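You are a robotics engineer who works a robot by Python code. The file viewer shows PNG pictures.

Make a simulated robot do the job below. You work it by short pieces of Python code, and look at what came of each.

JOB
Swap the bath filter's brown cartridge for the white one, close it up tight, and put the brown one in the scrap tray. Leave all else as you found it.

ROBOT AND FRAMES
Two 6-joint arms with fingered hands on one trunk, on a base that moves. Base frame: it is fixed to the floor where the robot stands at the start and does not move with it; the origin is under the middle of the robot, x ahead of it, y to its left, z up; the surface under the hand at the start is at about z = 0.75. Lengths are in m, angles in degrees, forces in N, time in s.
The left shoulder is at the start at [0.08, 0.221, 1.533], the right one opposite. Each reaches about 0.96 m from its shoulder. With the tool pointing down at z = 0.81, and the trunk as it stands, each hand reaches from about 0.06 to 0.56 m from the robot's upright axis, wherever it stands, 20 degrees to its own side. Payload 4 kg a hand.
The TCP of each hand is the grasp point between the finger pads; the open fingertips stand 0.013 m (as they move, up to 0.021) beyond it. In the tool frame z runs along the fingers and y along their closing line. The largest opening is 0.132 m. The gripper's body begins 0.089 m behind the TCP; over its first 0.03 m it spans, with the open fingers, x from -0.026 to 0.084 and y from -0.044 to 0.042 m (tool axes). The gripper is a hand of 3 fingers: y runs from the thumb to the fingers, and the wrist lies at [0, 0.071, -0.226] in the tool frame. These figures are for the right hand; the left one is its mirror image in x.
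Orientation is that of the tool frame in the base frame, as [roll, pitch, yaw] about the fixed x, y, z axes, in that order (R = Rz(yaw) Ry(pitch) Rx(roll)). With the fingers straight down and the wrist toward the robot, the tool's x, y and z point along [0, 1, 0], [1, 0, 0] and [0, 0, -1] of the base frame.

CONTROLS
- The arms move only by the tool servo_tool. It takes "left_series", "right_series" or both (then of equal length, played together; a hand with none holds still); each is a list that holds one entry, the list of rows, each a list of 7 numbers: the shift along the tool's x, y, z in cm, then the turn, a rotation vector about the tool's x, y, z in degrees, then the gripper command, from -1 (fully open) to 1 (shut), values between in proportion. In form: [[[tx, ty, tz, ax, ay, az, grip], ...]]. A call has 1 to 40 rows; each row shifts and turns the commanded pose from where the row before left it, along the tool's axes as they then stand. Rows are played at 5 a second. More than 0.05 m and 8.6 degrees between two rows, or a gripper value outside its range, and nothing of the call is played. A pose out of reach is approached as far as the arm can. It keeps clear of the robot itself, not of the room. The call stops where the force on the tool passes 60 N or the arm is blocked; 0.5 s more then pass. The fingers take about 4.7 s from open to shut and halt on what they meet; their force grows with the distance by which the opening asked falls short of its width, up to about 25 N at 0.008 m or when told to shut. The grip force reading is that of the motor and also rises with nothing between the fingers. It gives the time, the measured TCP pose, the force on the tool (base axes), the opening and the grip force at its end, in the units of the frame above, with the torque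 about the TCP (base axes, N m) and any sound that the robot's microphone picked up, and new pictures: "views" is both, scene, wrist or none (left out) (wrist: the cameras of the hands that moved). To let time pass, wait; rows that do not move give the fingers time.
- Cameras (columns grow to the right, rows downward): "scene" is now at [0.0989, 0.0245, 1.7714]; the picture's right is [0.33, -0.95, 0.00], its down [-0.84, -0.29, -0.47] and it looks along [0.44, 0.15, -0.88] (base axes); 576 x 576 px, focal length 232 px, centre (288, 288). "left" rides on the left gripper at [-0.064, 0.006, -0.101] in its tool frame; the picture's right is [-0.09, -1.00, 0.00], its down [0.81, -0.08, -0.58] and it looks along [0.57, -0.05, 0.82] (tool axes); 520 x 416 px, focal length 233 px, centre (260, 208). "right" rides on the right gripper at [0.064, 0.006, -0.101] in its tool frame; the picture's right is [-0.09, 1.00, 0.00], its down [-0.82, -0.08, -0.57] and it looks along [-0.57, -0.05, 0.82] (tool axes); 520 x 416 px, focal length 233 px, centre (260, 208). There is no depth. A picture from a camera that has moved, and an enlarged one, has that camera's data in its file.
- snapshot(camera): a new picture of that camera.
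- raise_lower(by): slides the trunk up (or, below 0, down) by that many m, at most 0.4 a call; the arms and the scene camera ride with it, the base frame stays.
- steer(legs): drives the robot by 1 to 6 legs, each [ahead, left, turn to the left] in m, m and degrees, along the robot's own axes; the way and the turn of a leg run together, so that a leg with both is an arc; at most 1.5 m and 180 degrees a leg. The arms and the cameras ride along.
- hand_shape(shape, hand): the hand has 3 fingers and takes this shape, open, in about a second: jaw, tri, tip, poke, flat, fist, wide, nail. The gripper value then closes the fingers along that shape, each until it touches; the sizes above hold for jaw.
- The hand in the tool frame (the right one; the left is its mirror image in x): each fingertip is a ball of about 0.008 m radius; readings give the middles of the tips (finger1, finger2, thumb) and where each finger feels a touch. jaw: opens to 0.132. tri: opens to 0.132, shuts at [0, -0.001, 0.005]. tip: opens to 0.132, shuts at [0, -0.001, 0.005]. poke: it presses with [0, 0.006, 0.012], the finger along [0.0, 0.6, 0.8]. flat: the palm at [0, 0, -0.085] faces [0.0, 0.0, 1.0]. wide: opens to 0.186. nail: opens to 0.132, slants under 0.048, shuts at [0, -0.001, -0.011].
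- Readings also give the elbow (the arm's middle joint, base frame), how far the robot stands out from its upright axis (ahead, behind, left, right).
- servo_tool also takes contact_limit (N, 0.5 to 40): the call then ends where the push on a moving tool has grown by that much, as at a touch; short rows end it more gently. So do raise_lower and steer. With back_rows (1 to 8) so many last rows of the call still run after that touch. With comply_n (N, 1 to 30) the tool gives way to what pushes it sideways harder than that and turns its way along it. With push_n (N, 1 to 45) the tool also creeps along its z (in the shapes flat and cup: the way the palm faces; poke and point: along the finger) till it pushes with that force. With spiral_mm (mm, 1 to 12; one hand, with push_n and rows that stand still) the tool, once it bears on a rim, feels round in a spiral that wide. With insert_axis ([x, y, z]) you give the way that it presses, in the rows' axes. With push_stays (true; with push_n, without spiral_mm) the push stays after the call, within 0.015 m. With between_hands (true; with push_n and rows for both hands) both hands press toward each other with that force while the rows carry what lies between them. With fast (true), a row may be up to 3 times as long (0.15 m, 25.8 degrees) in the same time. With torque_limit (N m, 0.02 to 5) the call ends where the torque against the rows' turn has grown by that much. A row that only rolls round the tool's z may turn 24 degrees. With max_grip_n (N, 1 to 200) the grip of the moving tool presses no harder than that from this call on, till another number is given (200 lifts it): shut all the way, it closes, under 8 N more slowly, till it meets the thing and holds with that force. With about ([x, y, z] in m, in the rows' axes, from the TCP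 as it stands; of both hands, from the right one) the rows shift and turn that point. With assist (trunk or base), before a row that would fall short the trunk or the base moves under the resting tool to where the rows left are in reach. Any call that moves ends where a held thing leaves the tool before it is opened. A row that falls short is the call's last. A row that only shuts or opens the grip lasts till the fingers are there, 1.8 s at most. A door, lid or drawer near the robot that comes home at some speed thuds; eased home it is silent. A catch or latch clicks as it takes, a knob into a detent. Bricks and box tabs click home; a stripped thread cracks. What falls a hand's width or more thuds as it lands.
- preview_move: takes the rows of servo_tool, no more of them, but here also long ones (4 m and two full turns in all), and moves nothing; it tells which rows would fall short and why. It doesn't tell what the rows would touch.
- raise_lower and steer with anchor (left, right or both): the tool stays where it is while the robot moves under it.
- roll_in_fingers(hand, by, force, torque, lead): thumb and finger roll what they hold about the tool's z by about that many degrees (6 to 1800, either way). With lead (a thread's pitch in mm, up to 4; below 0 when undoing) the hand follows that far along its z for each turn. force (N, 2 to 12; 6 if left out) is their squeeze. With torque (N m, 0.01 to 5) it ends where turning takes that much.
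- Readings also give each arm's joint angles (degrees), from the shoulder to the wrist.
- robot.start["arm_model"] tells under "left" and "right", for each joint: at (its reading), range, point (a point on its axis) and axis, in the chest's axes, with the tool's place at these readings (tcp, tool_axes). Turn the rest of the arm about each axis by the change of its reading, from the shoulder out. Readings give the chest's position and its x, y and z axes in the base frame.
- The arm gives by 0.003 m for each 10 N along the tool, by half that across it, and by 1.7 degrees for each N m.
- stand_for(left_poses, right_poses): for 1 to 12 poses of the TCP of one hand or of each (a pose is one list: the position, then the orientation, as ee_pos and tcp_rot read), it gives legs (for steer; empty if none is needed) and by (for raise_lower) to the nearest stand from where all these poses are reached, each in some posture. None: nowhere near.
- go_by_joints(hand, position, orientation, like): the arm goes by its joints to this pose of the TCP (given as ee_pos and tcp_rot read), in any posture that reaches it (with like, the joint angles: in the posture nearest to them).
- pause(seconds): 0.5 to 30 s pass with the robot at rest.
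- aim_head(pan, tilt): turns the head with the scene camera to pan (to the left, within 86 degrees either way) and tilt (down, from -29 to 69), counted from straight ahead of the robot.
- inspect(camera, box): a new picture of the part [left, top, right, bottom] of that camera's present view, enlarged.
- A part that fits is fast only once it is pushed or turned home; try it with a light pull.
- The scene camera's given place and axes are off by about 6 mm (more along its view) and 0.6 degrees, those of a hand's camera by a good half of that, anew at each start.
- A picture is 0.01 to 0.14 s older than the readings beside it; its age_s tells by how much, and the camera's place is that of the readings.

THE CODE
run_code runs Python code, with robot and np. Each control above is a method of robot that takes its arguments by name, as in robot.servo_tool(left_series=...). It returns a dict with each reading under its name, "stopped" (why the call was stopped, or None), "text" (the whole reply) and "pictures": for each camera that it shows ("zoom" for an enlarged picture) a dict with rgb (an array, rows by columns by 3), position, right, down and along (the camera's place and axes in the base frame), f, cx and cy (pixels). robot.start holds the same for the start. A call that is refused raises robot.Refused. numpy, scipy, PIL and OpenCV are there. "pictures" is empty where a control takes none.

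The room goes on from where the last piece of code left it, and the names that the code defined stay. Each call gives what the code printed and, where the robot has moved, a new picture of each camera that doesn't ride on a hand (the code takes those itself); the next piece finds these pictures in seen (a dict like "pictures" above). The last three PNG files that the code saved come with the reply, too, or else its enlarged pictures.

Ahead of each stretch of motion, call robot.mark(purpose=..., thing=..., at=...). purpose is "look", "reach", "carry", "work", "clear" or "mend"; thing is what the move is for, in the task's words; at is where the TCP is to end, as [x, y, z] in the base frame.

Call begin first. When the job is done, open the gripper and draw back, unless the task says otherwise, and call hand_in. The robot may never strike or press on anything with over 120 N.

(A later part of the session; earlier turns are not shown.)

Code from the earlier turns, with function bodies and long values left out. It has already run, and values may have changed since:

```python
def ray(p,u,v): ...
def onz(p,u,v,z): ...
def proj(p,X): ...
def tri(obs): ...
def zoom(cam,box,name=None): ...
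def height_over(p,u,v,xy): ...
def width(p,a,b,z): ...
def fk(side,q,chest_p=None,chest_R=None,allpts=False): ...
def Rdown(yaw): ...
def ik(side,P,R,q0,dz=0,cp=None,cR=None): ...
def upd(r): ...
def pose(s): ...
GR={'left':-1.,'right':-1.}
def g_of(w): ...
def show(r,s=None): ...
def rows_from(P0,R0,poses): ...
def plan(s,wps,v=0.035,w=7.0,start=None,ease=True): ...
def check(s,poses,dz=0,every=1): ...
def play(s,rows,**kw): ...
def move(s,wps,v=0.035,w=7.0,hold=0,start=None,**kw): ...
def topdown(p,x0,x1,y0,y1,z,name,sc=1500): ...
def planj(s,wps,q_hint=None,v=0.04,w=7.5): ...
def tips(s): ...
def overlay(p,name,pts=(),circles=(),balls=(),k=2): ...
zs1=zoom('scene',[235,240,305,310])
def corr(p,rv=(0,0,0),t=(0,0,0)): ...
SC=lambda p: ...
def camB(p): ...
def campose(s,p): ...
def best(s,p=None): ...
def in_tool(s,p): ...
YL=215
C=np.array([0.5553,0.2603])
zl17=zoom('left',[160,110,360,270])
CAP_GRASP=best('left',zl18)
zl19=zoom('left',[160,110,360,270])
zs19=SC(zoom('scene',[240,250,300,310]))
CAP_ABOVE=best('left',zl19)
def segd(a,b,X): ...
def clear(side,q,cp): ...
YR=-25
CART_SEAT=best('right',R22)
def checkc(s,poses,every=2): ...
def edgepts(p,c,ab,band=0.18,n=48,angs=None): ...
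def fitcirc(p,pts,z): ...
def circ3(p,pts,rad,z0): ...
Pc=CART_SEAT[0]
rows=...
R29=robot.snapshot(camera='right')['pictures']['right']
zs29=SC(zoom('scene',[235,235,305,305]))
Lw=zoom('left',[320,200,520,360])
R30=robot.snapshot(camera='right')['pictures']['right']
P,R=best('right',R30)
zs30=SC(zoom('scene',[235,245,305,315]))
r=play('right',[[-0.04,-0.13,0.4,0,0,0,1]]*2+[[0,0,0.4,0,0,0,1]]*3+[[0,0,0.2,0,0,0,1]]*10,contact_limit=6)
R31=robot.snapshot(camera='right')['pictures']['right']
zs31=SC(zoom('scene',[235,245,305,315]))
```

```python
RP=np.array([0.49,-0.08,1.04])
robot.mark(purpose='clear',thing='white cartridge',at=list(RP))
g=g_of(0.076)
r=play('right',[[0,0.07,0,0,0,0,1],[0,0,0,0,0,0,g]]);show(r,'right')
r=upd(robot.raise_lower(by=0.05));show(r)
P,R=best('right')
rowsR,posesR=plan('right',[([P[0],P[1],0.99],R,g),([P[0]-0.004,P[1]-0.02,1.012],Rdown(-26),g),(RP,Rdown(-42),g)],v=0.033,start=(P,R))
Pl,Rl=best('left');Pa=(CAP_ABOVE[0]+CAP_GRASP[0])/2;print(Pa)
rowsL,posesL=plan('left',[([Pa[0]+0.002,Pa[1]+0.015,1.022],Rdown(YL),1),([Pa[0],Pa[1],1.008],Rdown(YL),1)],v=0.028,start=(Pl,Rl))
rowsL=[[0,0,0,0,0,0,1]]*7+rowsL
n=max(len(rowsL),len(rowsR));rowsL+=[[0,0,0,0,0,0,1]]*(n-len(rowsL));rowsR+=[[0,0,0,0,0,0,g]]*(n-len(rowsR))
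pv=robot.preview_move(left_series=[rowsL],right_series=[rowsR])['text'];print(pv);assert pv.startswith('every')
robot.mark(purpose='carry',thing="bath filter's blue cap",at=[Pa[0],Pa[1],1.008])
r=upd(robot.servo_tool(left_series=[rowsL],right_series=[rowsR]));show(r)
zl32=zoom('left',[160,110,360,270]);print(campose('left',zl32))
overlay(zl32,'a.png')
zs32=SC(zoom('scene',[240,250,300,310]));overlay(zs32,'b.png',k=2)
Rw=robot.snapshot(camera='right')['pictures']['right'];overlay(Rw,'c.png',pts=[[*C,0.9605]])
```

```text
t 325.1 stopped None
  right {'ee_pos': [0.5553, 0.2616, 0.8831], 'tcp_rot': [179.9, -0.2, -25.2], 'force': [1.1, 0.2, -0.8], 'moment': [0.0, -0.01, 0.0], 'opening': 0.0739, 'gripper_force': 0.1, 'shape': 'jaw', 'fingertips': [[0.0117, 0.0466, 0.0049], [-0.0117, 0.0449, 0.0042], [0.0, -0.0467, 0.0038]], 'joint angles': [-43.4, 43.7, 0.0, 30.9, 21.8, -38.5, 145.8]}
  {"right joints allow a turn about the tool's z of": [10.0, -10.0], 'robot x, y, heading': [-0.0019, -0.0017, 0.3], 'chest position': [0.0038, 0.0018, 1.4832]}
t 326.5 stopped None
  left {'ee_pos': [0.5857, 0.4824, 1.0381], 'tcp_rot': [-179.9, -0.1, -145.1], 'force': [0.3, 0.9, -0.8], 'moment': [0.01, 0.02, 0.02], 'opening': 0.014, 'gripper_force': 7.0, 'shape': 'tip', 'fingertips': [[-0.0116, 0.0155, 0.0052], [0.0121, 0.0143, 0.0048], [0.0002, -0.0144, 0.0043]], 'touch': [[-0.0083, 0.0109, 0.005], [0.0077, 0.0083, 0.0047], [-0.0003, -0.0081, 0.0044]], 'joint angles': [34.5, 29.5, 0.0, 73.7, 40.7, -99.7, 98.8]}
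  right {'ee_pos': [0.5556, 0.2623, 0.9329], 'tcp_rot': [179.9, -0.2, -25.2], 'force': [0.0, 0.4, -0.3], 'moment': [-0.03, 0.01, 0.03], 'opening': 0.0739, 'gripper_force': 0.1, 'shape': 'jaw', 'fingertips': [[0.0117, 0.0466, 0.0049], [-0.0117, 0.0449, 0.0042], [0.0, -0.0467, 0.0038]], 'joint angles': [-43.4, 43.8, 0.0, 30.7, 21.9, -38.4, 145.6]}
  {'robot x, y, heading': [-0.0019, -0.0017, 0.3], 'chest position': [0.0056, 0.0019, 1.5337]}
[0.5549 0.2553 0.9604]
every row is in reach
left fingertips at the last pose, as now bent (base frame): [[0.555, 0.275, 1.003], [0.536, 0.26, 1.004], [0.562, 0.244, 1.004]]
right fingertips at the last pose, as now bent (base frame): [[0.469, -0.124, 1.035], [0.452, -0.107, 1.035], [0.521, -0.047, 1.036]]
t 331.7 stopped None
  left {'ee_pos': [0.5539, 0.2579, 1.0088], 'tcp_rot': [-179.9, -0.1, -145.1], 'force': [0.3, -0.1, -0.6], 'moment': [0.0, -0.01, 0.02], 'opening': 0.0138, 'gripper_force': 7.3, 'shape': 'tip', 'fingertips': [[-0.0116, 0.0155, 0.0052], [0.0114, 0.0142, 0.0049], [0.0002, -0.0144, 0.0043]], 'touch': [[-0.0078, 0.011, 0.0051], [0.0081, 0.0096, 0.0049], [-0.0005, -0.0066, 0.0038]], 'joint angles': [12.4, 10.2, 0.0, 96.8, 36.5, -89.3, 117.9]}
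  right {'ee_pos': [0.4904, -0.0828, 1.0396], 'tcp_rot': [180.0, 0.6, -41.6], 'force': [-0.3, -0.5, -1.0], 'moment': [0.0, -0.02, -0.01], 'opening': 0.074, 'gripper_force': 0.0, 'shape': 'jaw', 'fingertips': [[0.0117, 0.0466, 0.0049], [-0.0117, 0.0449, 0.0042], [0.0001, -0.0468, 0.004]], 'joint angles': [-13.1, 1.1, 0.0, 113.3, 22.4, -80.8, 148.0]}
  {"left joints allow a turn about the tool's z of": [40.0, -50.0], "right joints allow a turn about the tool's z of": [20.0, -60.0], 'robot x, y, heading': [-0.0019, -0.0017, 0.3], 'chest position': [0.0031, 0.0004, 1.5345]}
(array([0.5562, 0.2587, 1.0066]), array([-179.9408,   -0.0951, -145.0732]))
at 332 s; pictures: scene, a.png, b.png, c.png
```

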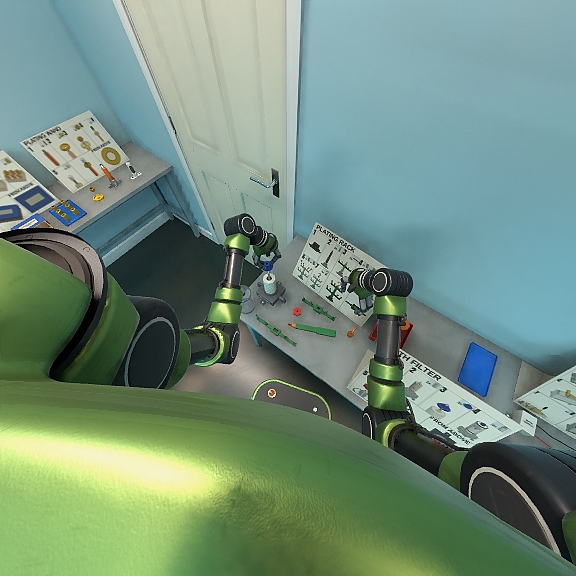

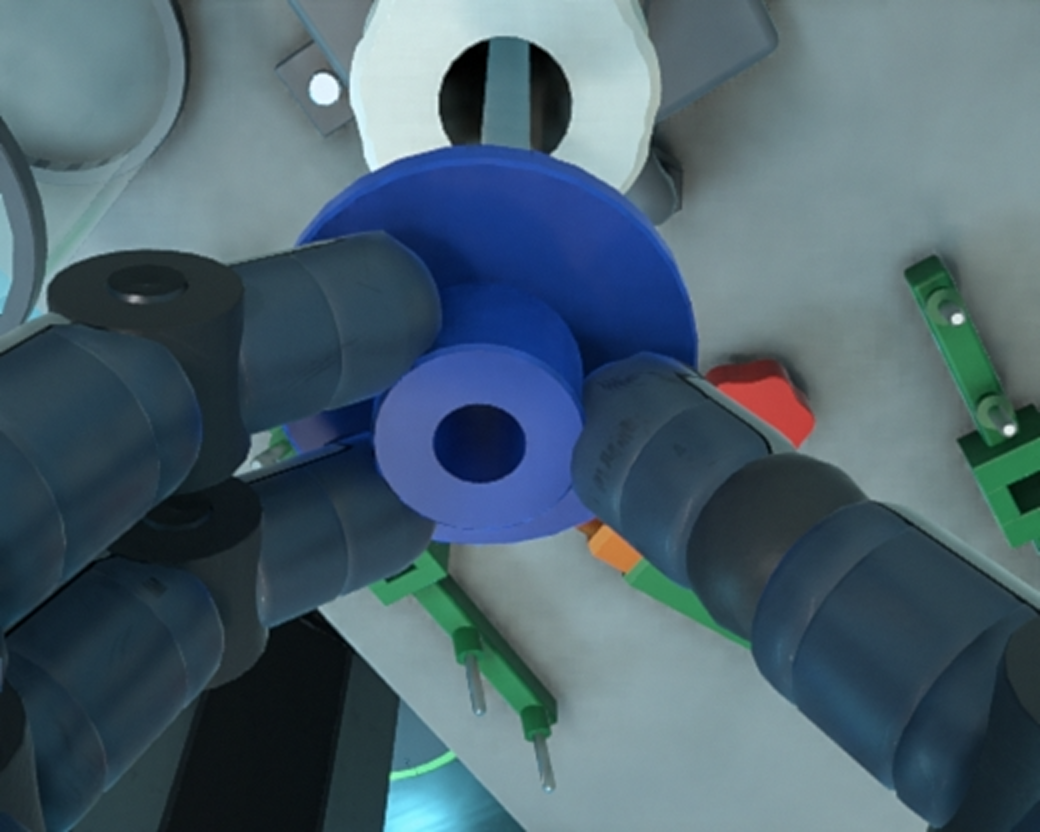

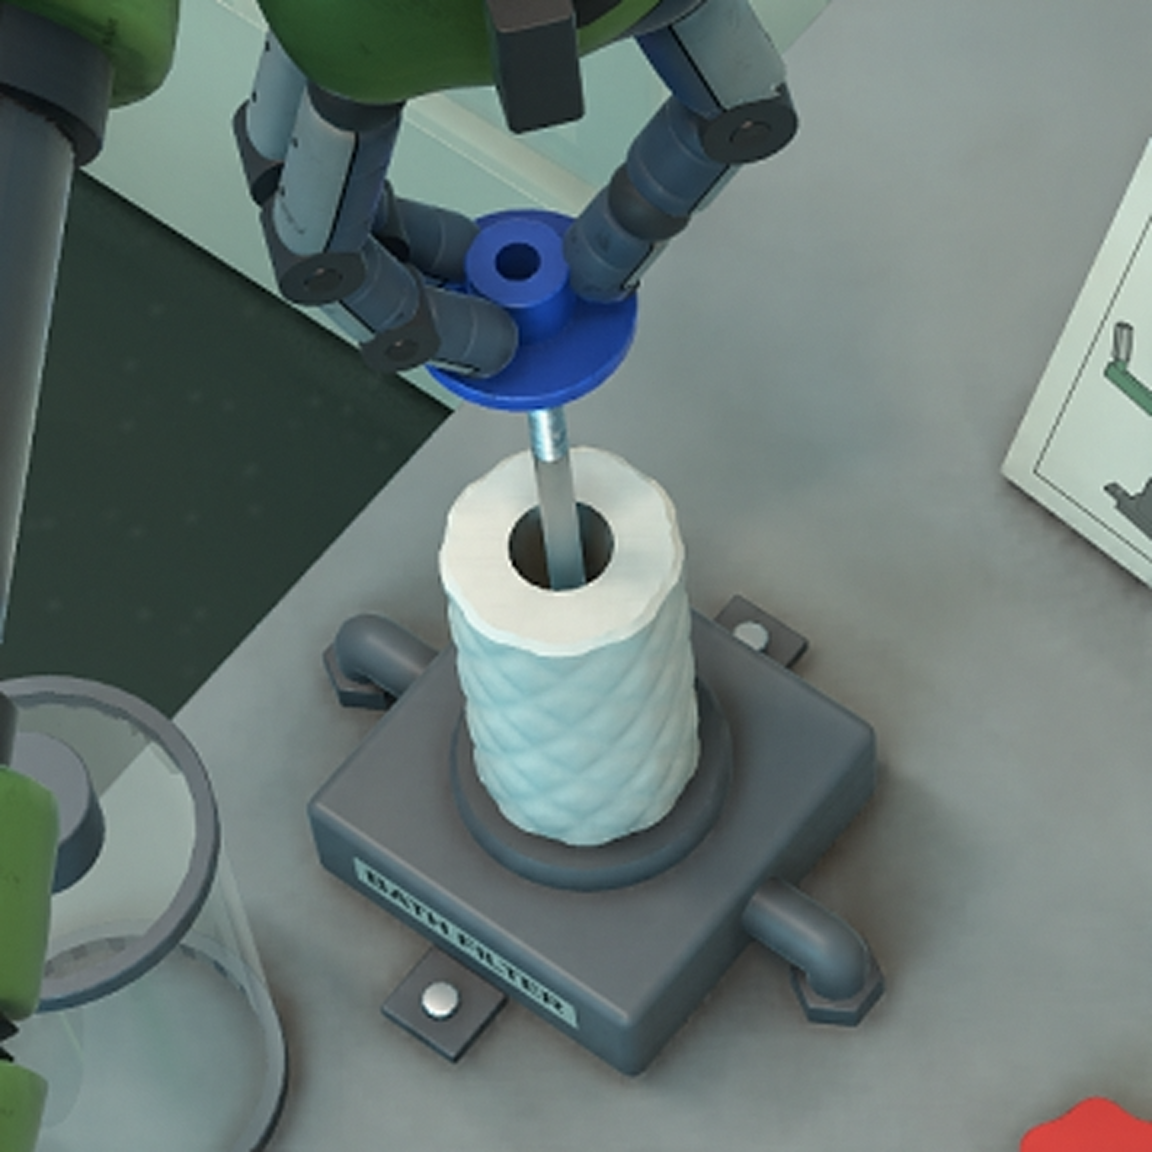

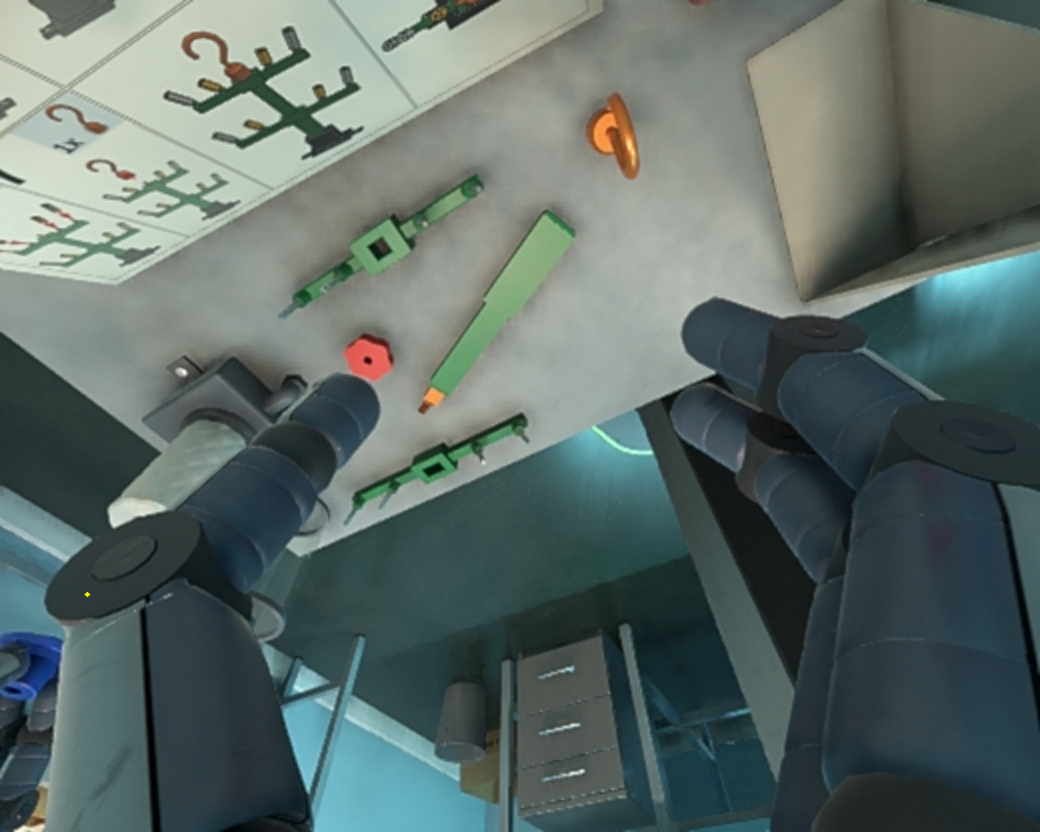

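```python
def cw(p,c,ab,z,**k): return fitcirc(p,edgepts(p,(c[0]/2,c[1]/2),(ab[0]/2,ab[1]/2),**k),z)
# reference: cap flat on the cartridge (zl17); now (zl32); just lifted (zl19)
for nm,p,hc,fc in (('flat',zl17,(476,439),(481,342)),('lift',zl19,(475,443),(483,342)),('now',zl32,(479,443),(485,344))):
    it=in_tool('left',p)
    pn=edgepts(p,(hc[0]/2,(hc[1]-5)/2),(105/2,90/2),band=0.07,angs=np.r_[-200:20:8])
    pf=edgepts(p,(fc[0]/2,fc[1]/2),(213/2,199/2),band=0.04,angs=np.r_[-145:0:5,62:78:3])
    print(nm,circ3(it,pn,0.011,0),circ3(it,pf,0.024,0.015))
print('bore scene',cw(zs32,(561,546),(53,45),0.893),'brown',cw(zs19,(562,547),(53,45),0.893))
print('bore left',cw(zl32,(505,102),(67,66),0.893,angs=np.r_[-215:-115:6,-65:40:6]),'brown',cw(zl19,(492,95),(67,66),0.893,angs=np.r_[-215:-115:6,-65:40:6]))
for z in (1.007,1.009,1.011):
    print(z,'scene',cw(zs32,(517,261),(22,19),z),'left',cw(zl32,(479,443),(46,39),z))
    print(z,'  before scene',cw(zs19,(531,264),(22,19),z),'left',cw(zl19,(475,443),(46,39),z))
print(onz(zs32,439/2,998/2,0.7618),onz(zs19,439/2,998/2,0.7618),onz(zs1 if False else SC(zs1),459/2,1019/2,0.7618))
```

```text
flat (array([0.0037, 0.0044, 0.009 ]), np.float64(0.11620977111001432)) (array([-0.0008,  0.0047,  0.0166]), np.float64(0.1333054795863639))
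lift (array([0.0043, 0.0046, 0.0097]), np.float64(0.16569552864695303)) (array([-0.0011,  0.0046,  0.0159]), np.float64(0.20949886213658328))
now (array([0.0047, 0.0041, 0.0105]), np.float64(0.2009087155618811)) (array([-0.0011,  0.0043,  0.0154]), np.float64(0.2222872204382595))
bore scene (array([0.5564, 0.2612, 0.893 ]), np.float64(0.012026269605716459), np.float64(0.034638942116059675)) brown (array([0.556 , 0.2605, 0.893 ]), np.float64(0.012033292747920053), np.float64(0.043578260371704945))
bore left (array([0.5544, 0.2604, 0.893 ]), np.float64(0.011703418400314407), np.float64(0.02863778975853437)) brown (array([0.5541, 0.2597, 0.893 ]), np.float64(0.011766033973032344), np.float64(0.024494972765942355))
1.007 scene (array([0.557 , 0.2628, 1.007 ]), np.float64(0.004662212756577437), np.float64(0.032470502863814976)) left (array([0.5547, 0.2625, 1.007 ]), np.float64(0.004552103644042872), np.float64(0.01320656065083737))
1.007   before scene (array([0.5567, 0.2598, 1.007 ]), np.float64(0.004687564784464316), np.float64(0.03969171589232644)) left (array([0.5545, 0.2594, 1.007 ]), np.float64(0.0045436578788621874), np.float64(0.015717048018475642))
1.009 scene (array([0.5558, 0.2622, 1.009 ]), np.float64(0.004650027712724236), np.float64(0.032380048676944675)) left (array([0.5557, 0.2633, 1.009 ]), np.float64(0.004461519770857842), np.float64(0.012948859317125742))
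1.009   before scene (array([0.5555, 0.2591, 1.009 ]), np.float64(0.0046753010463866), np.float64(0.03958587554304818)) left (array([0.5555, 0.2601, 1.009 ]), np.float64(0.004453865800864261), np.float64(0.015407416105642398))
1.011 scene (array([0.5546, 0.2615, 1.011 ]), np.float64(0.004637842691510902), np.float64(0.03228961614988243)) left (array([0.5567, 0.2641, 1.011 ]), np.float64(0.004370935607035818), np.float64(0.012690874018055076))
1.011   before scene (array([0.5543, 0.2585, 1.011 ]), np.float64(0.004663037305428862), np.float64(0.03948004414807121)) left (array([0.5565, 0.2609, 1.011 ]), np.float64(0.004364073555543479), np.float64(0.015097735760579139))
[0.4935 0.2789 0.7618] [0.4935 0.2787 0.7618] [0.494  0.2787 0.7618]
at 332 s; pictures: none, as the robot has not moved
```

```python
robot.mark(purpose='carry',thing="bath filter's blue cap",at=[0.555,0.2555,0.913])
def rel(s,steps,g=None,**kw):
    P,R=pose(s);g=GR[s] if g is None else g
    r=play(s,[[*map(float,R.T@np.array(d)*100),0,0,0,g] for d in steps],**kw);show(r,s);return r
r=rel('left',[[-0.0005,-0.0015,-0.004],[-0.0005,-0.0015,-0.004],[0,0,-0.002]])
zl33=zoom('left',[160,110,360,270]);print(campose('left',zl33))
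overlay(zl33,'a.png')
zs33=SC(zoom('scene',[240,250,300,310]));overlay(zs33,'b.png',k=2,pts=[[*C,0.997]])
```

```text
t 332.8 stopped None
  left {'ee_pos': [0.5521, 0.2537, 0.9995], 'tcp_rot': [-179.9, -0.1, -145.1], 'force': [-0.9, 0.3, 0.0], 'moment': [-0.02, -0.02, 0.0], 'opening': 0.0138, 'gripper_force': 6.5, 'shape': 'tip', 'fingertips': [[-0.0116, 0.0155, 0.0052], [0.0114, 0.0142, 0.0049], [0.0002, -0.0144, 0.0043]], 'touch': [[-0.0076, 0.0116, 0.0056], [0.0078, 0.0092, 0.0049], [0.0006, -0.0069, 0.004]], 'joint angles': [11.9, 9.5, 0.0, 96.0, 36.3, -87.8, 117.4]}
  {"left joints allow a turn about the tool's z of": [40.0, -50.0], 'robot x, y, heading': [-0.0019, -0.0017, 0.3], 'chest position': [0.003, 0.0004, 1.5345]}
(array([0.5542, 0.2521, 0.9979]), array([-179.995 ,   -0.1063, -145.1082]))
at 333 s; pictures: scene, a.png, b.png
```

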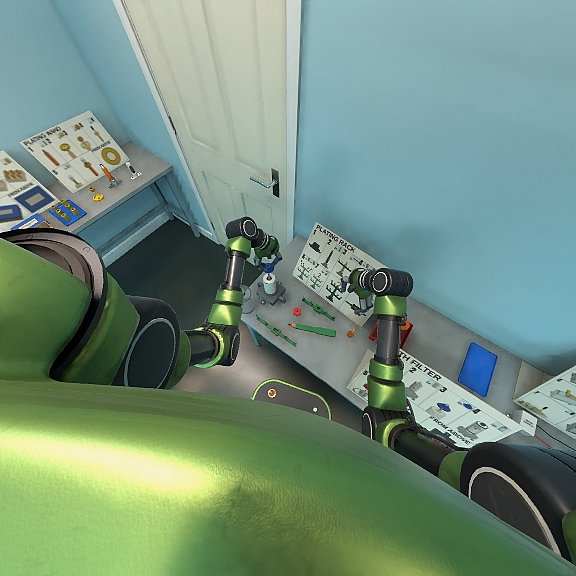

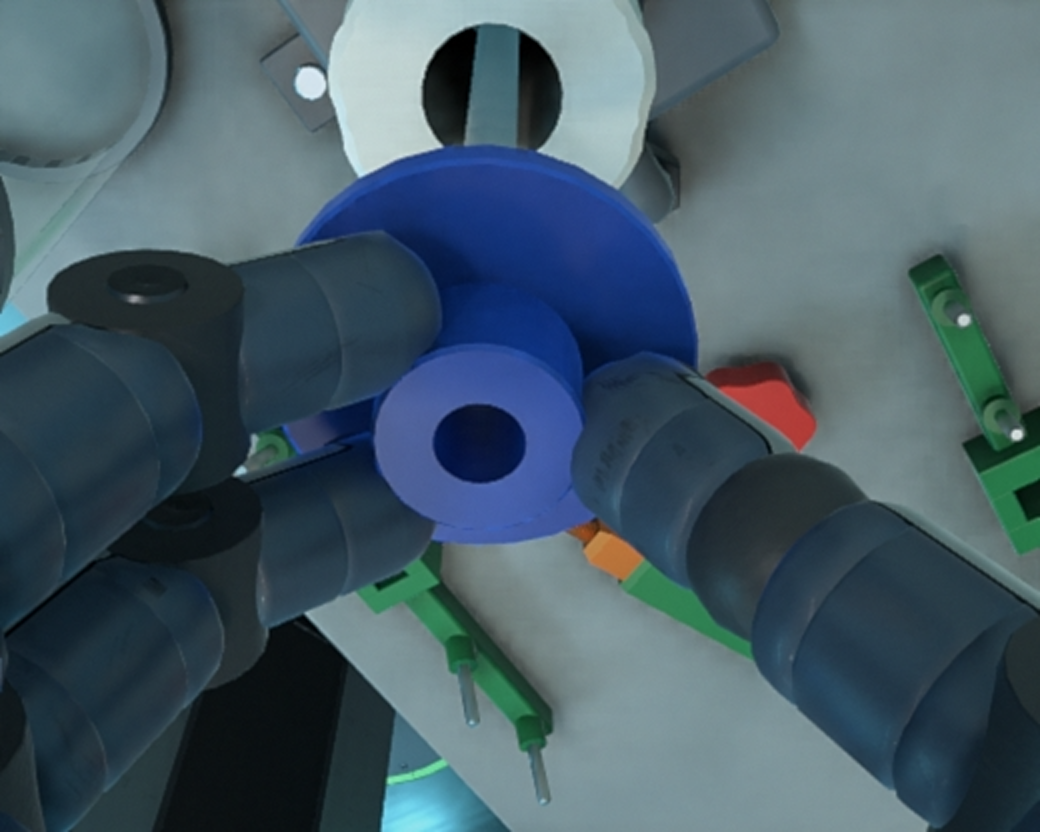

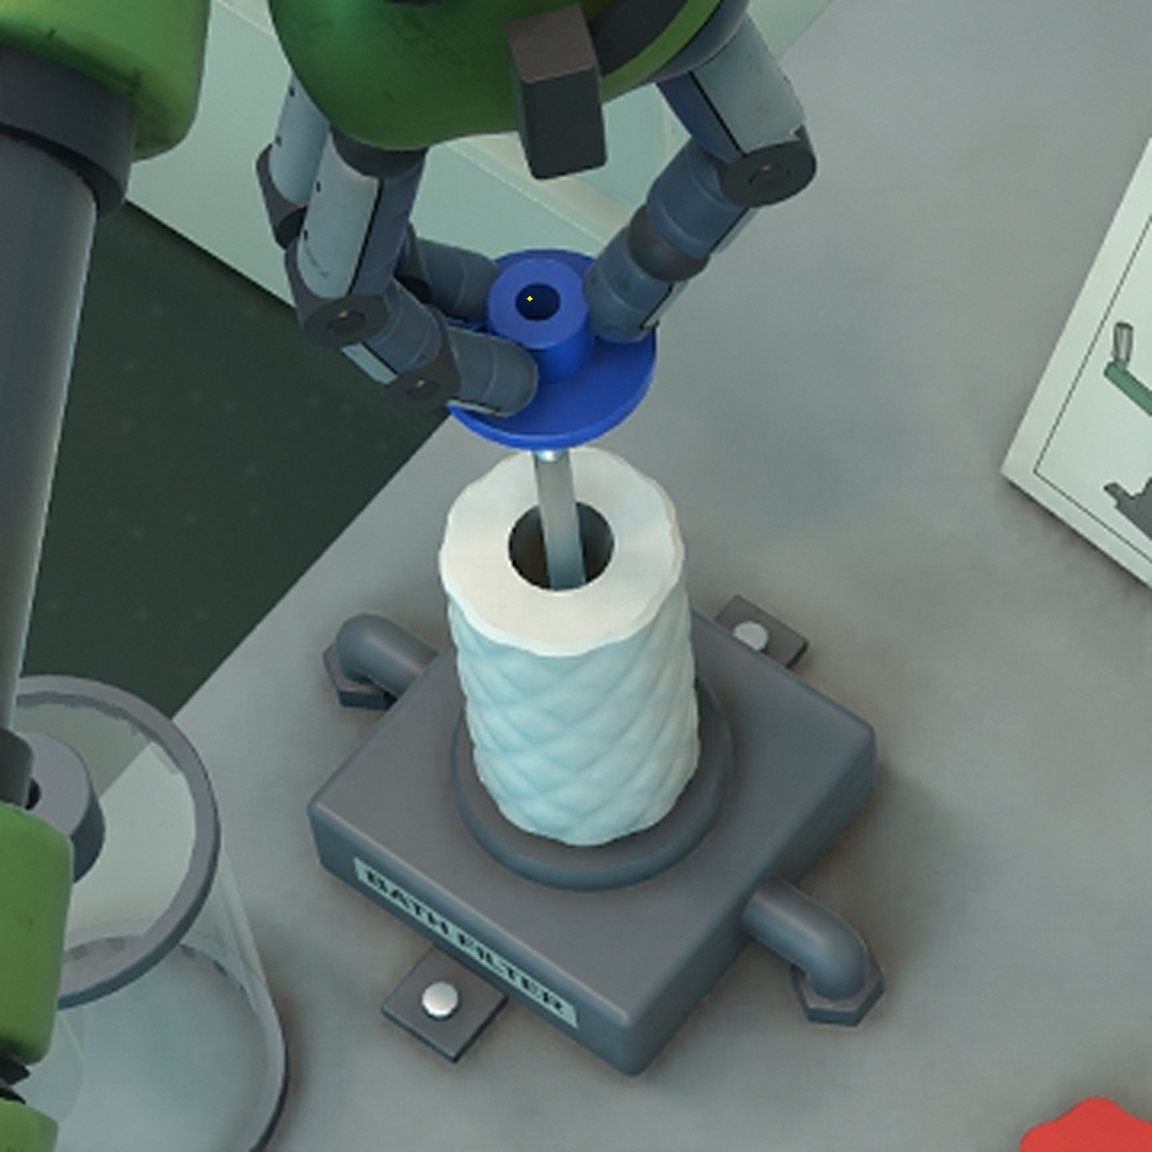

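```python
bl_=cw(zl33,(492,94),(70,69),0.893,angs=np.r_[-215:-115:6,-65:40:6])[0];print(bl_)
for z in (0.997,0.9985): print(z,cw(zs33,(537.5,301),(22,19),z)[0],cw(zl33,(479,443),(46,39),z)[0]-bl_+[0.5564,0.2612,0.893])
r=rel('left',[[0.0003,0.0017,-0.001]]+[[0,0,-0.002]]*12,contact_limit=2)
zl34=zoom('left',[160,110,360,270]);print(campose('left',zl34))
overlay(zl34,'a.png')
zs34=SC(zoom('scene',[240,250,300,310]));overlay(zs34,'b.png',k=2,pts=[[*C,best('left',zl34)[0][2]]])
```

```text
[0.5541 0.2582 0.893 ]
0.997 [0.555  0.2584 0.997 ] [0.5543 0.2585 0.997 ]
0.9985 [0.5542 0.2579 0.9985] [0.555  0.2591 0.9985]
t 335.3 stopped stopped in row 10 (left hand): the force on the tool changed by as much as was asked; the commanded pose now lies on the row's line, as far along as the tool got
  left {'ee_pos': [0.5538, 0.2539, 0.9848], 'tcp_rot': [-179.9, -0.1, -145.1], 'force': [0.2, 0.0, -0.1], 'moment': [0.0, 0.01, 0.04], 'opening': 0.0138, 'gripper_force': 7.9, 'shape': 'tip', 'fingertips': [[-0.0116, 0.0155, 0.0052], [0.0114, 0.0142, 0.0049], [0.0002, -0.0144, 0.0043]], 'touch': [[-0.008, 0.0104, 0.0049], [0.0075, 0.0104, 0.0047], [-0.0004, -0.0069, 0.0038]], 'joint angles': [11.8, 9.3, 0.0, 93.9, 36.4, -85.9, 116.2]}
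  {"left joints allow a turn about the tool's z of": [50.0, -50.0], 'robot x, y, heading': [-0.0019, -0.0017, 0.3], 'chest position': [0.0032, 0.0004, 1.5345], 'stopped in row 10 (left hand)': "the force on the tool changed by as much as was asked; the commanded pose now lies on the row's line, as far along as the tool got"}
(array([0.5541, 0.2531, 0.9826]), array([-179.9736,    0.003 , -145.0272]))
at 335 s; pictures: scene, a.png, b.png
```

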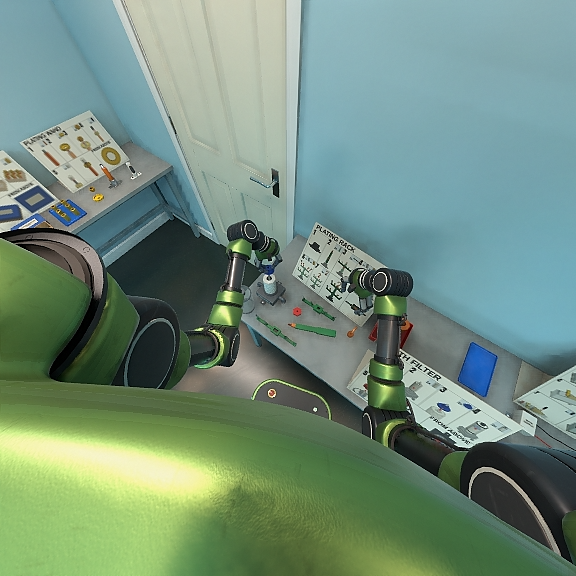

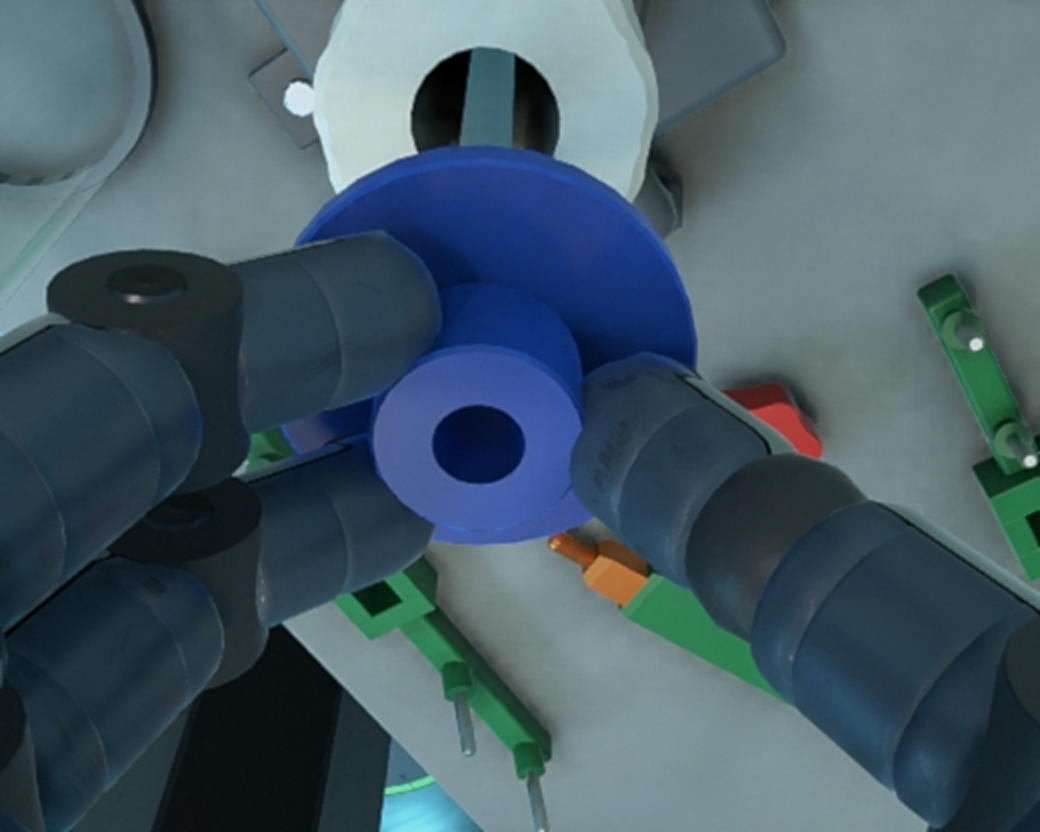

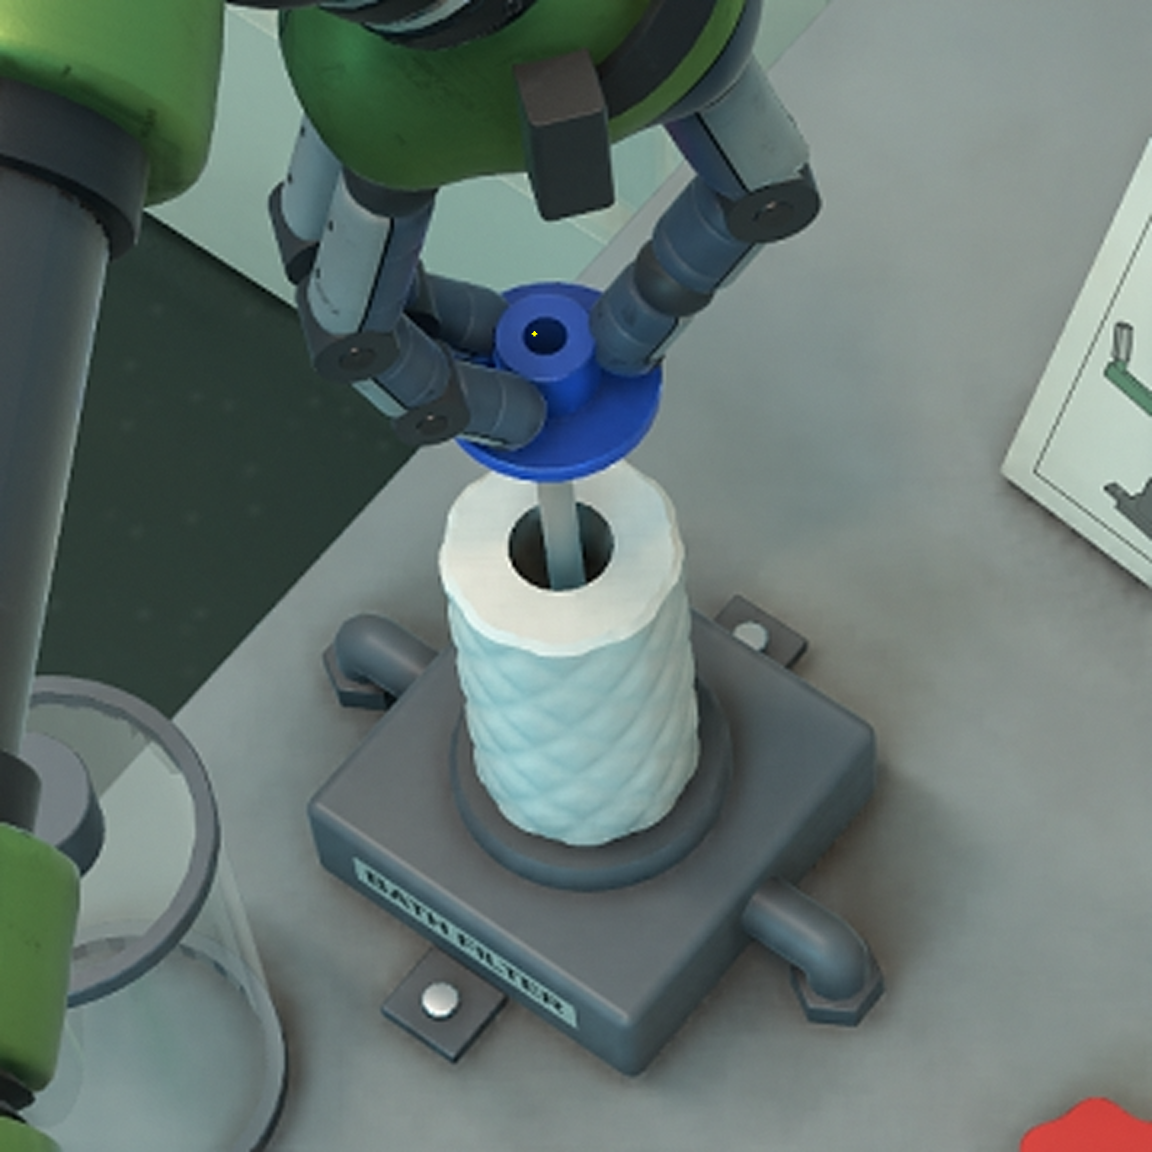

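```python
r=rel('left',[[-0.0002,0.0013,0.0005],[0,0.0012,0]])
zl35=zoom('left',[160,110,360,270]);print(campose('left',zl35))
overlay(zl35,'a.png')
zs35=SC(zoom('scene',[240,250,300,310]));overlay(zs35,'b.png',k=2,pts=[[*C,best('left',zl35)[0][2]]])
```

```text
t 336.4 stopped None
  left {'ee_pos': [0.554, 0.2567, 0.9852], 'tcp_rot': [-179.9, -0.1, -145.1], 'force': [-0.1, 0.1, 0.2], 'moment': [-0.01, 0.01, 0.03], 'opening': 0.0137, 'gripper_force': 9.1, 'shape': 'tip', 'fingertips': [[-0.0116, 0.0155, 0.0052], [0.0114, 0.0142, 0.0049], [0.0002, -0.0144, 0.0043]], 'touch': [[-0.0082, 0.0114, 0.0044], [0.0077, 0.0098, 0.0049], [-0.0001, -0.0072, 0.004]], 'joint angles': [12.3, 9.4, 0.0, 93.9, 36.5, -86.2, 115.8]}
  {"left joints allow a turn about the tool's z of": [50.0, -50.0], 'robot x, y, heading': [-0.0019, -0.0017, 0.3], 'chest position': [0.0031, 0.0004, 1.5345]}
(array([0.5538, 0.2555, 0.9846]), array([-179.8814,   -0.0938, -145.1275]))
at 336 s; pictures: scene, a.png, b.png
```

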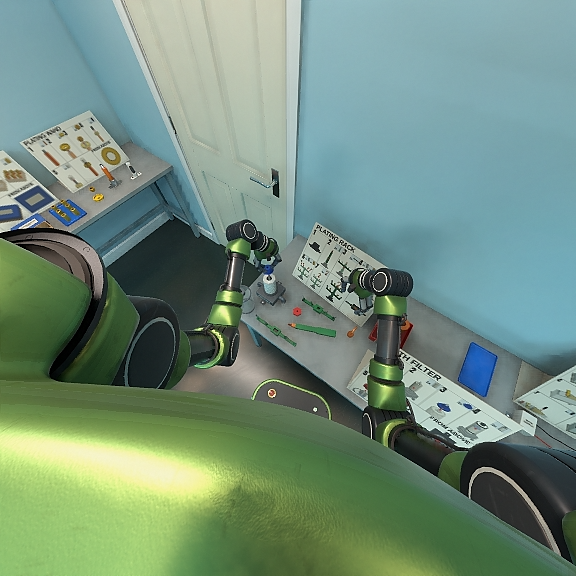

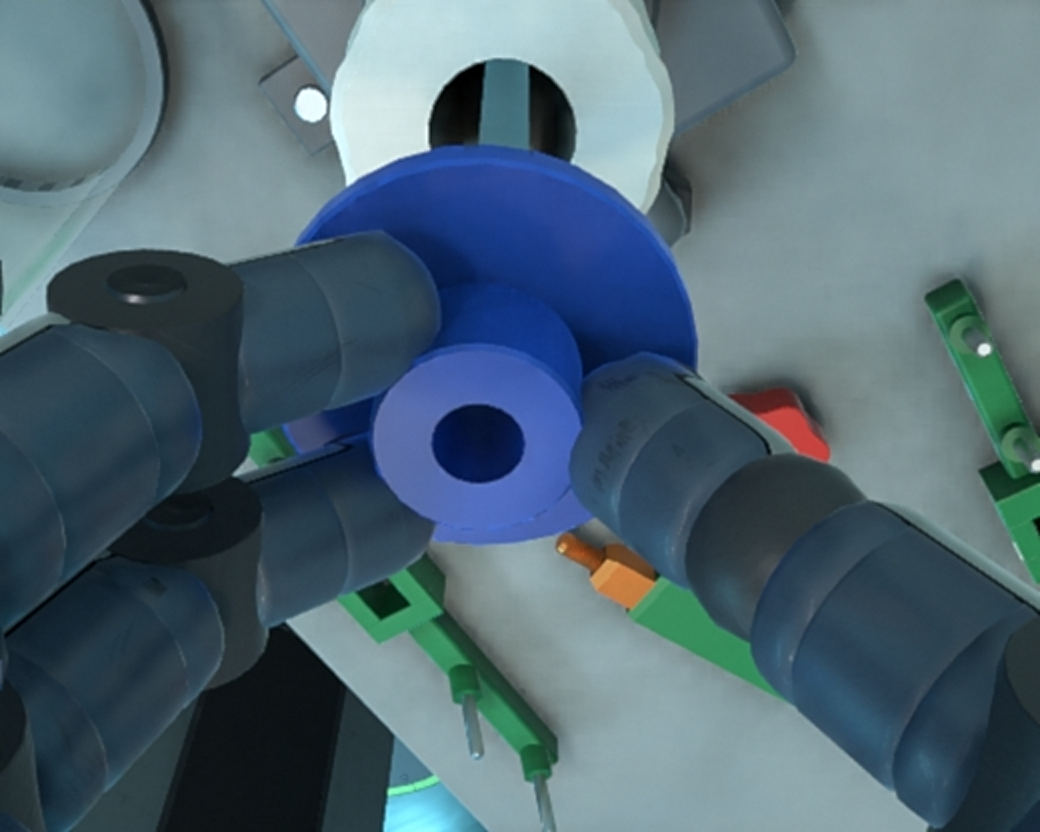

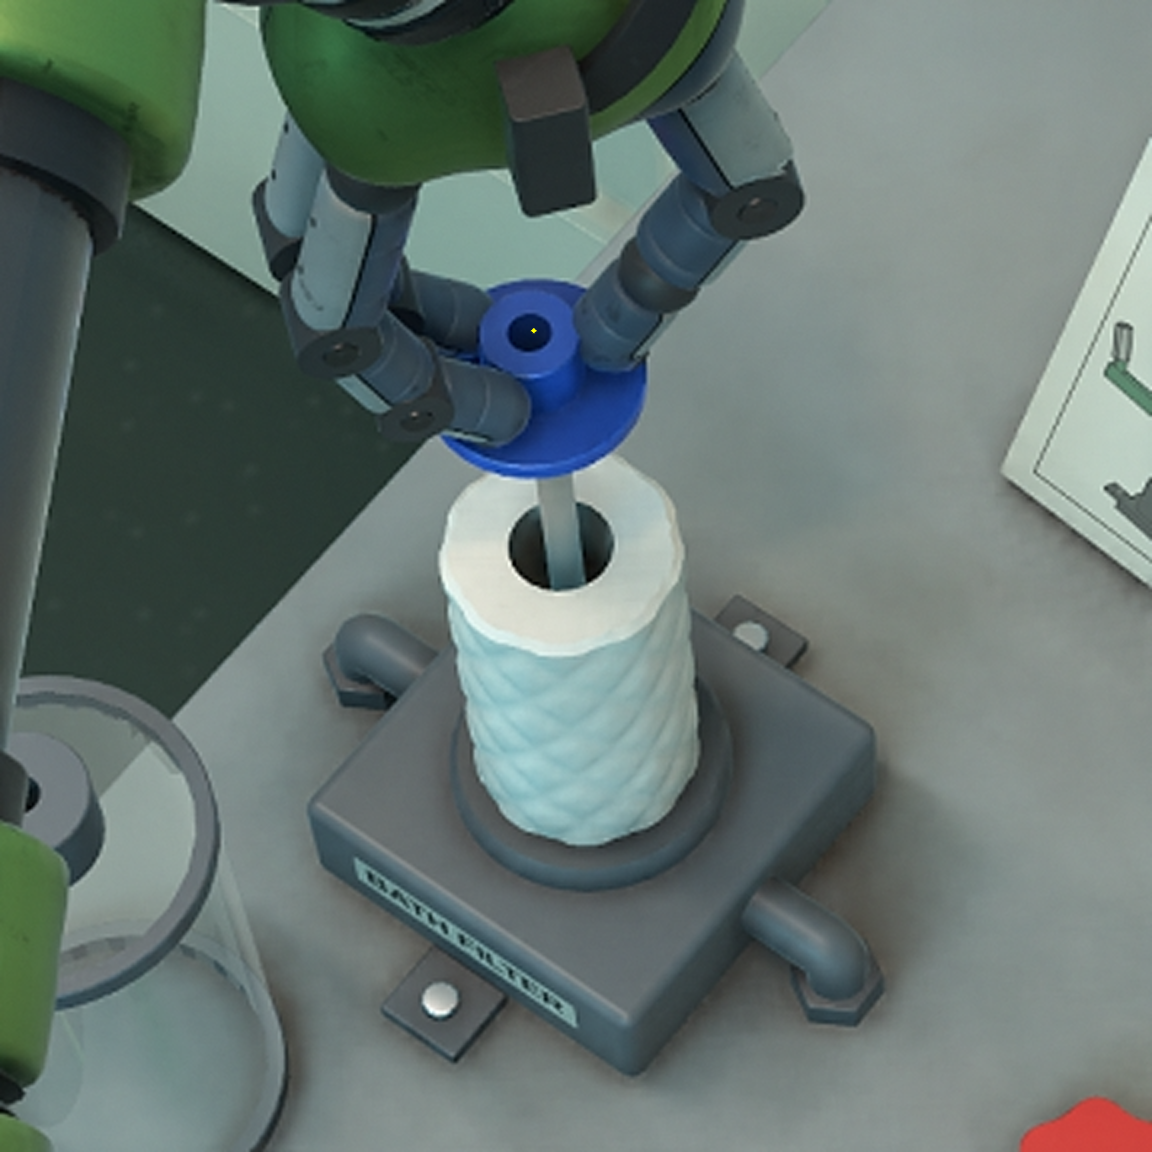

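```python
r=rel('left',[[0.0005,-0.0003,-0.001]]+[[0,0,-0.002]]*5+[[0,0,-0.003]]*8,contact_limit=2.5)
zl36=zoom('left',[160,110,360,270]);print(campose('left',zl36))
overlay(zl36,'a.png')
zs36=SC(zoom('scene',[240,250,300,310]));overlay(zs36,'b.png',k=2,pts=[[*C,best('left',zl36)[0][2]]])
```

```text
t 337.6 stopped stopped in row 3 (left hand): the force on the tool changed by as much as was asked; the commanded pose now lies on the row's line, as far along as the tool got
  left {'ee_pos': [0.5544, 0.2568, 0.9847], 'tcp_rot': [-179.9, -0.1, -145.1], 'force': [0.1, -0.3, 0.1], 'moment': [-0.05, 0.0, 0.0], 'opening': 0.0145, 'gripper_force': 10.2, 'shape': 'tip', 'fingertips': [[-0.0116, 0.0155, 0.0052], [0.0121, 0.0157, 0.0038], [0.0001, -0.013, 0.0033]], 'touch': [[-0.0081, 0.0113, 0.0051], [0.0074, 0.01, 0.0042], [0.0003, -0.0074, 0.0039]], 'joint angles': [12.3, 9.4, 0.0, 93.8, 36.5, -86.1, 115.8]}
  {"left joints allow a turn about the tool's z of": [50.0, -50.0], 'robot x, y, heading': [-0.0019, -0.0017, 0.3], 'chest position': [0.0034, 0.0005, 1.5345], 'stopped in row 3 (left hand)': "the force on the tool changed by as much as was asked; the commanded pose now lies on the row's line, as far along as the tool got"}
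(array([0.555 , 0.2554, 0.9844]), array([-179.983 ,   -0.0961, -145.1705]))
at 338 s; pictures: scene, a.png, b.png
```

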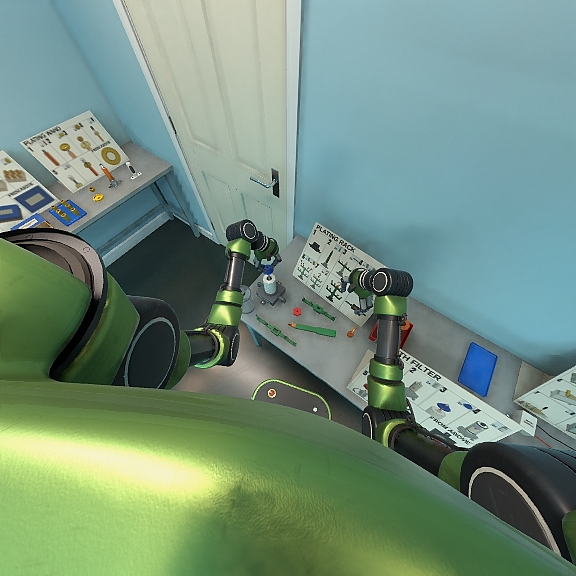

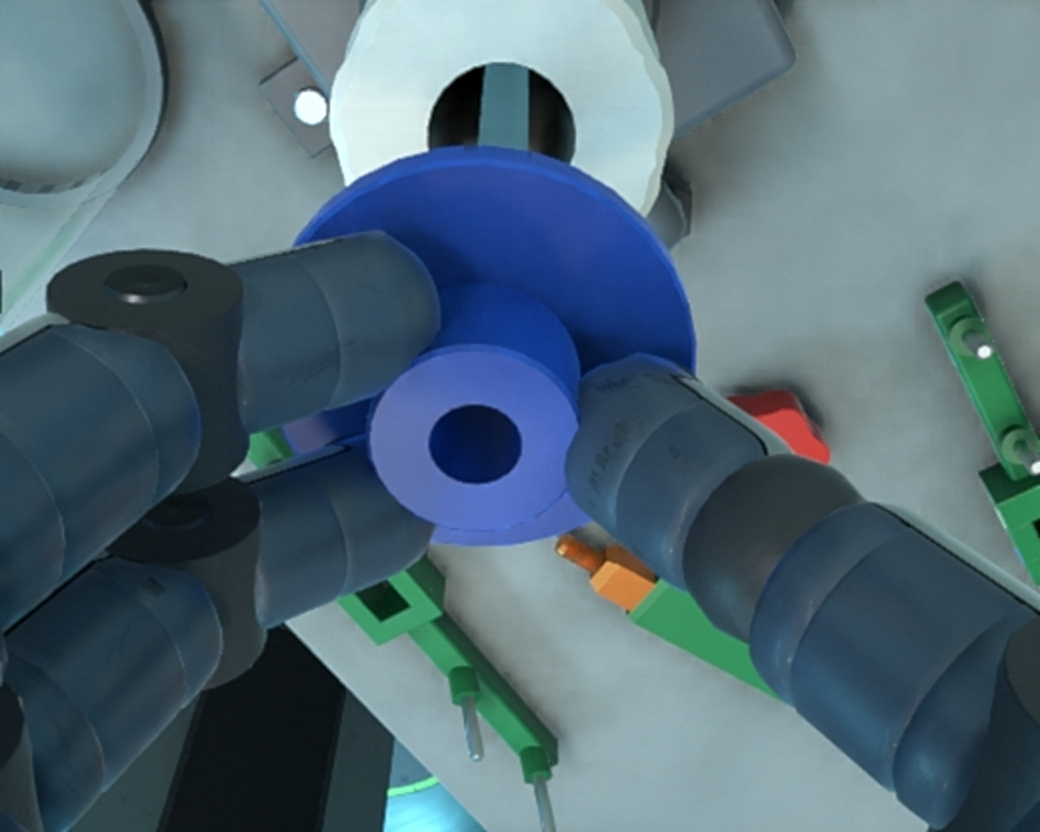

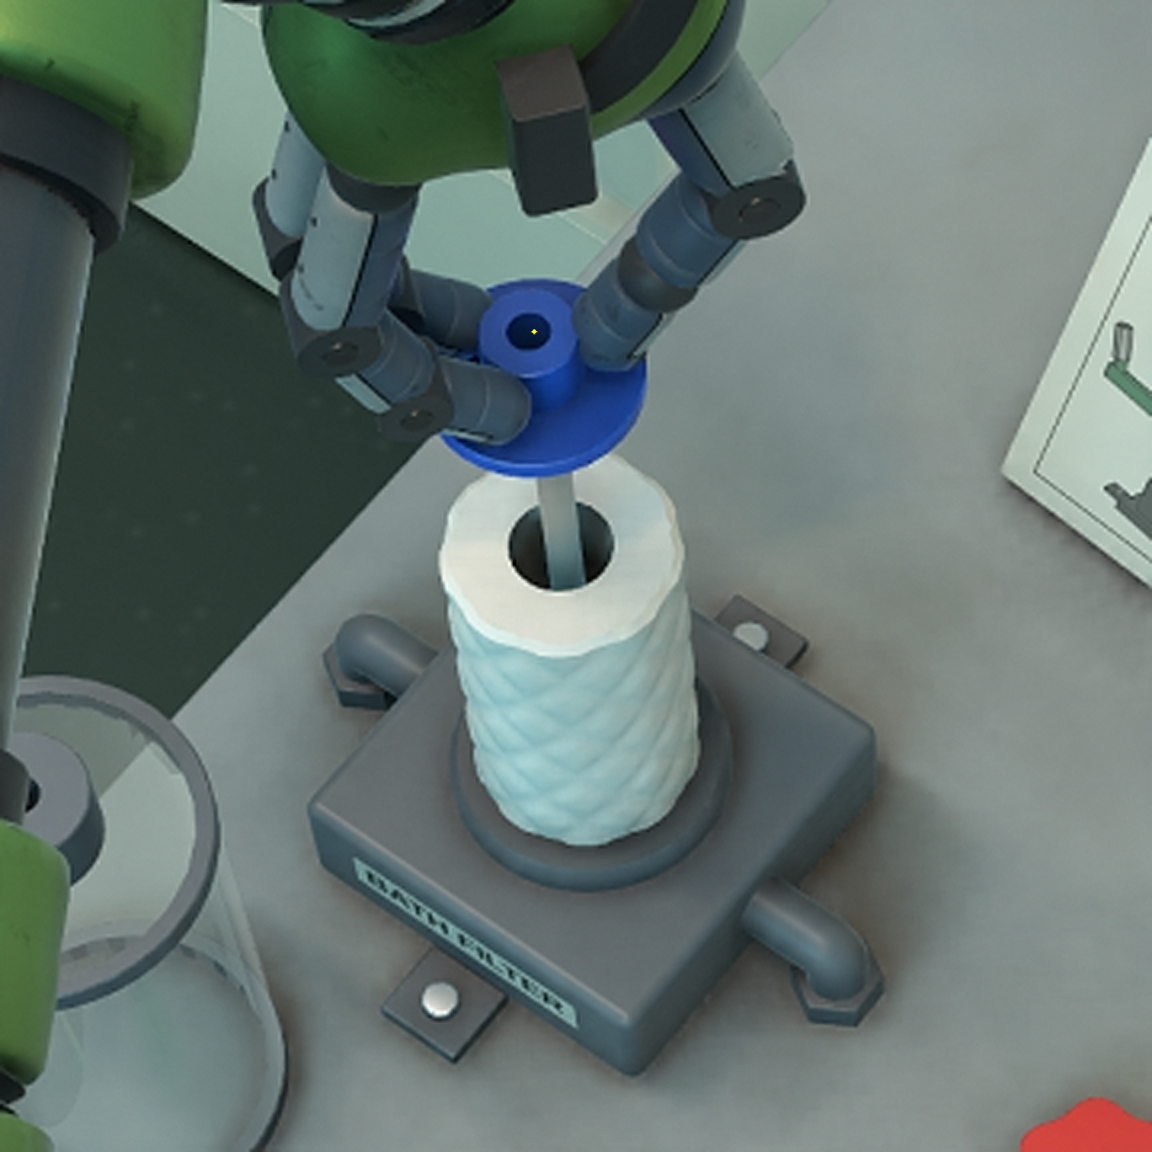

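```python
bl_=cw(zl36,(502,134),(74,71),0.893,angs=np.r_[-190:-115:5,-65:15:5])[0];print(bl_)
for z in (0.983,0.985): print(z,cw(zs36,(528.5,331),(22,19),z)[0],cw(zl36,(475.5,444),(46,39),z)[0]-bl_+[0.5564,0.2612,0.893])
robot.mark(purpose='work',thing="bath filter's blue cap",at=[0.555,0.2555,0.913])
r=play('left',[[0,0,0,0,0,0,1]]*3,push_n=4,spiral_mm=3,max_grip_n=12);show(r,'left')
zl37=zoom('left',[160,110,360,270]);print(campose('left',zl37))
overlay(zl37,'a.png')
zs37=SC(zoom('scene',[240,250,300,310]));overlay(zs37,'b.png',k=2,pts=[[*C,best('left',zl37)[0][2]]])
```

```text
[0.5541 0.2584 0.893 ]
0.983 [0.5559 0.2618 0.983 ] [0.5545 0.2616 0.983 ]
0.985 [0.5547 0.2612 0.985 ] [0.5555 0.2624 0.985 ]
t 348.7 stopped None
  left {'ee_pos': [0.5548, 0.2564, 0.9243], 'tcp_rot': [-179.9, -0.1, -145.1], 'force': [-0.4, 0.1, -0.5], 'mean force': [-0.26, -0.07, 0.41], 'moment': [-0.02, 0.0, 0.0], 'opening': 0.0137, 'gripper_force': 8.3, 'shape': 'tip', 'fingertips': [[-0.0116, 0.0155, 0.0052], [0.0124, 0.0158, 0.005], [0.0001, -0.0141, 0.0039]], 'touch': [[-0.0079, 0.0117, 0.0059], [0.0081, 0.0108, 0.0048], [-0.001, -0.007, 0.0031]], 'joint angles': [12.2, 9.5, 0.0, 83.8, 37.3, -78.1, 109.9]}
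  {"left joints allow a turn about the tool's z of": [70.0, -50.0], 'the left tool went since the first touch': [0.0022, -0.0003, -0.0591], 'robot x, y, heading': [-0.0019, -0.0017, 0.3], 'chest position': [0.003, 0.0004, 1.5345]}
(array([0.5561, 0.2561, 0.9256]), array([-179.9652,   -0.1032, -145.1827]))
at 349 s; pictures: scene, a.png, b.png
```

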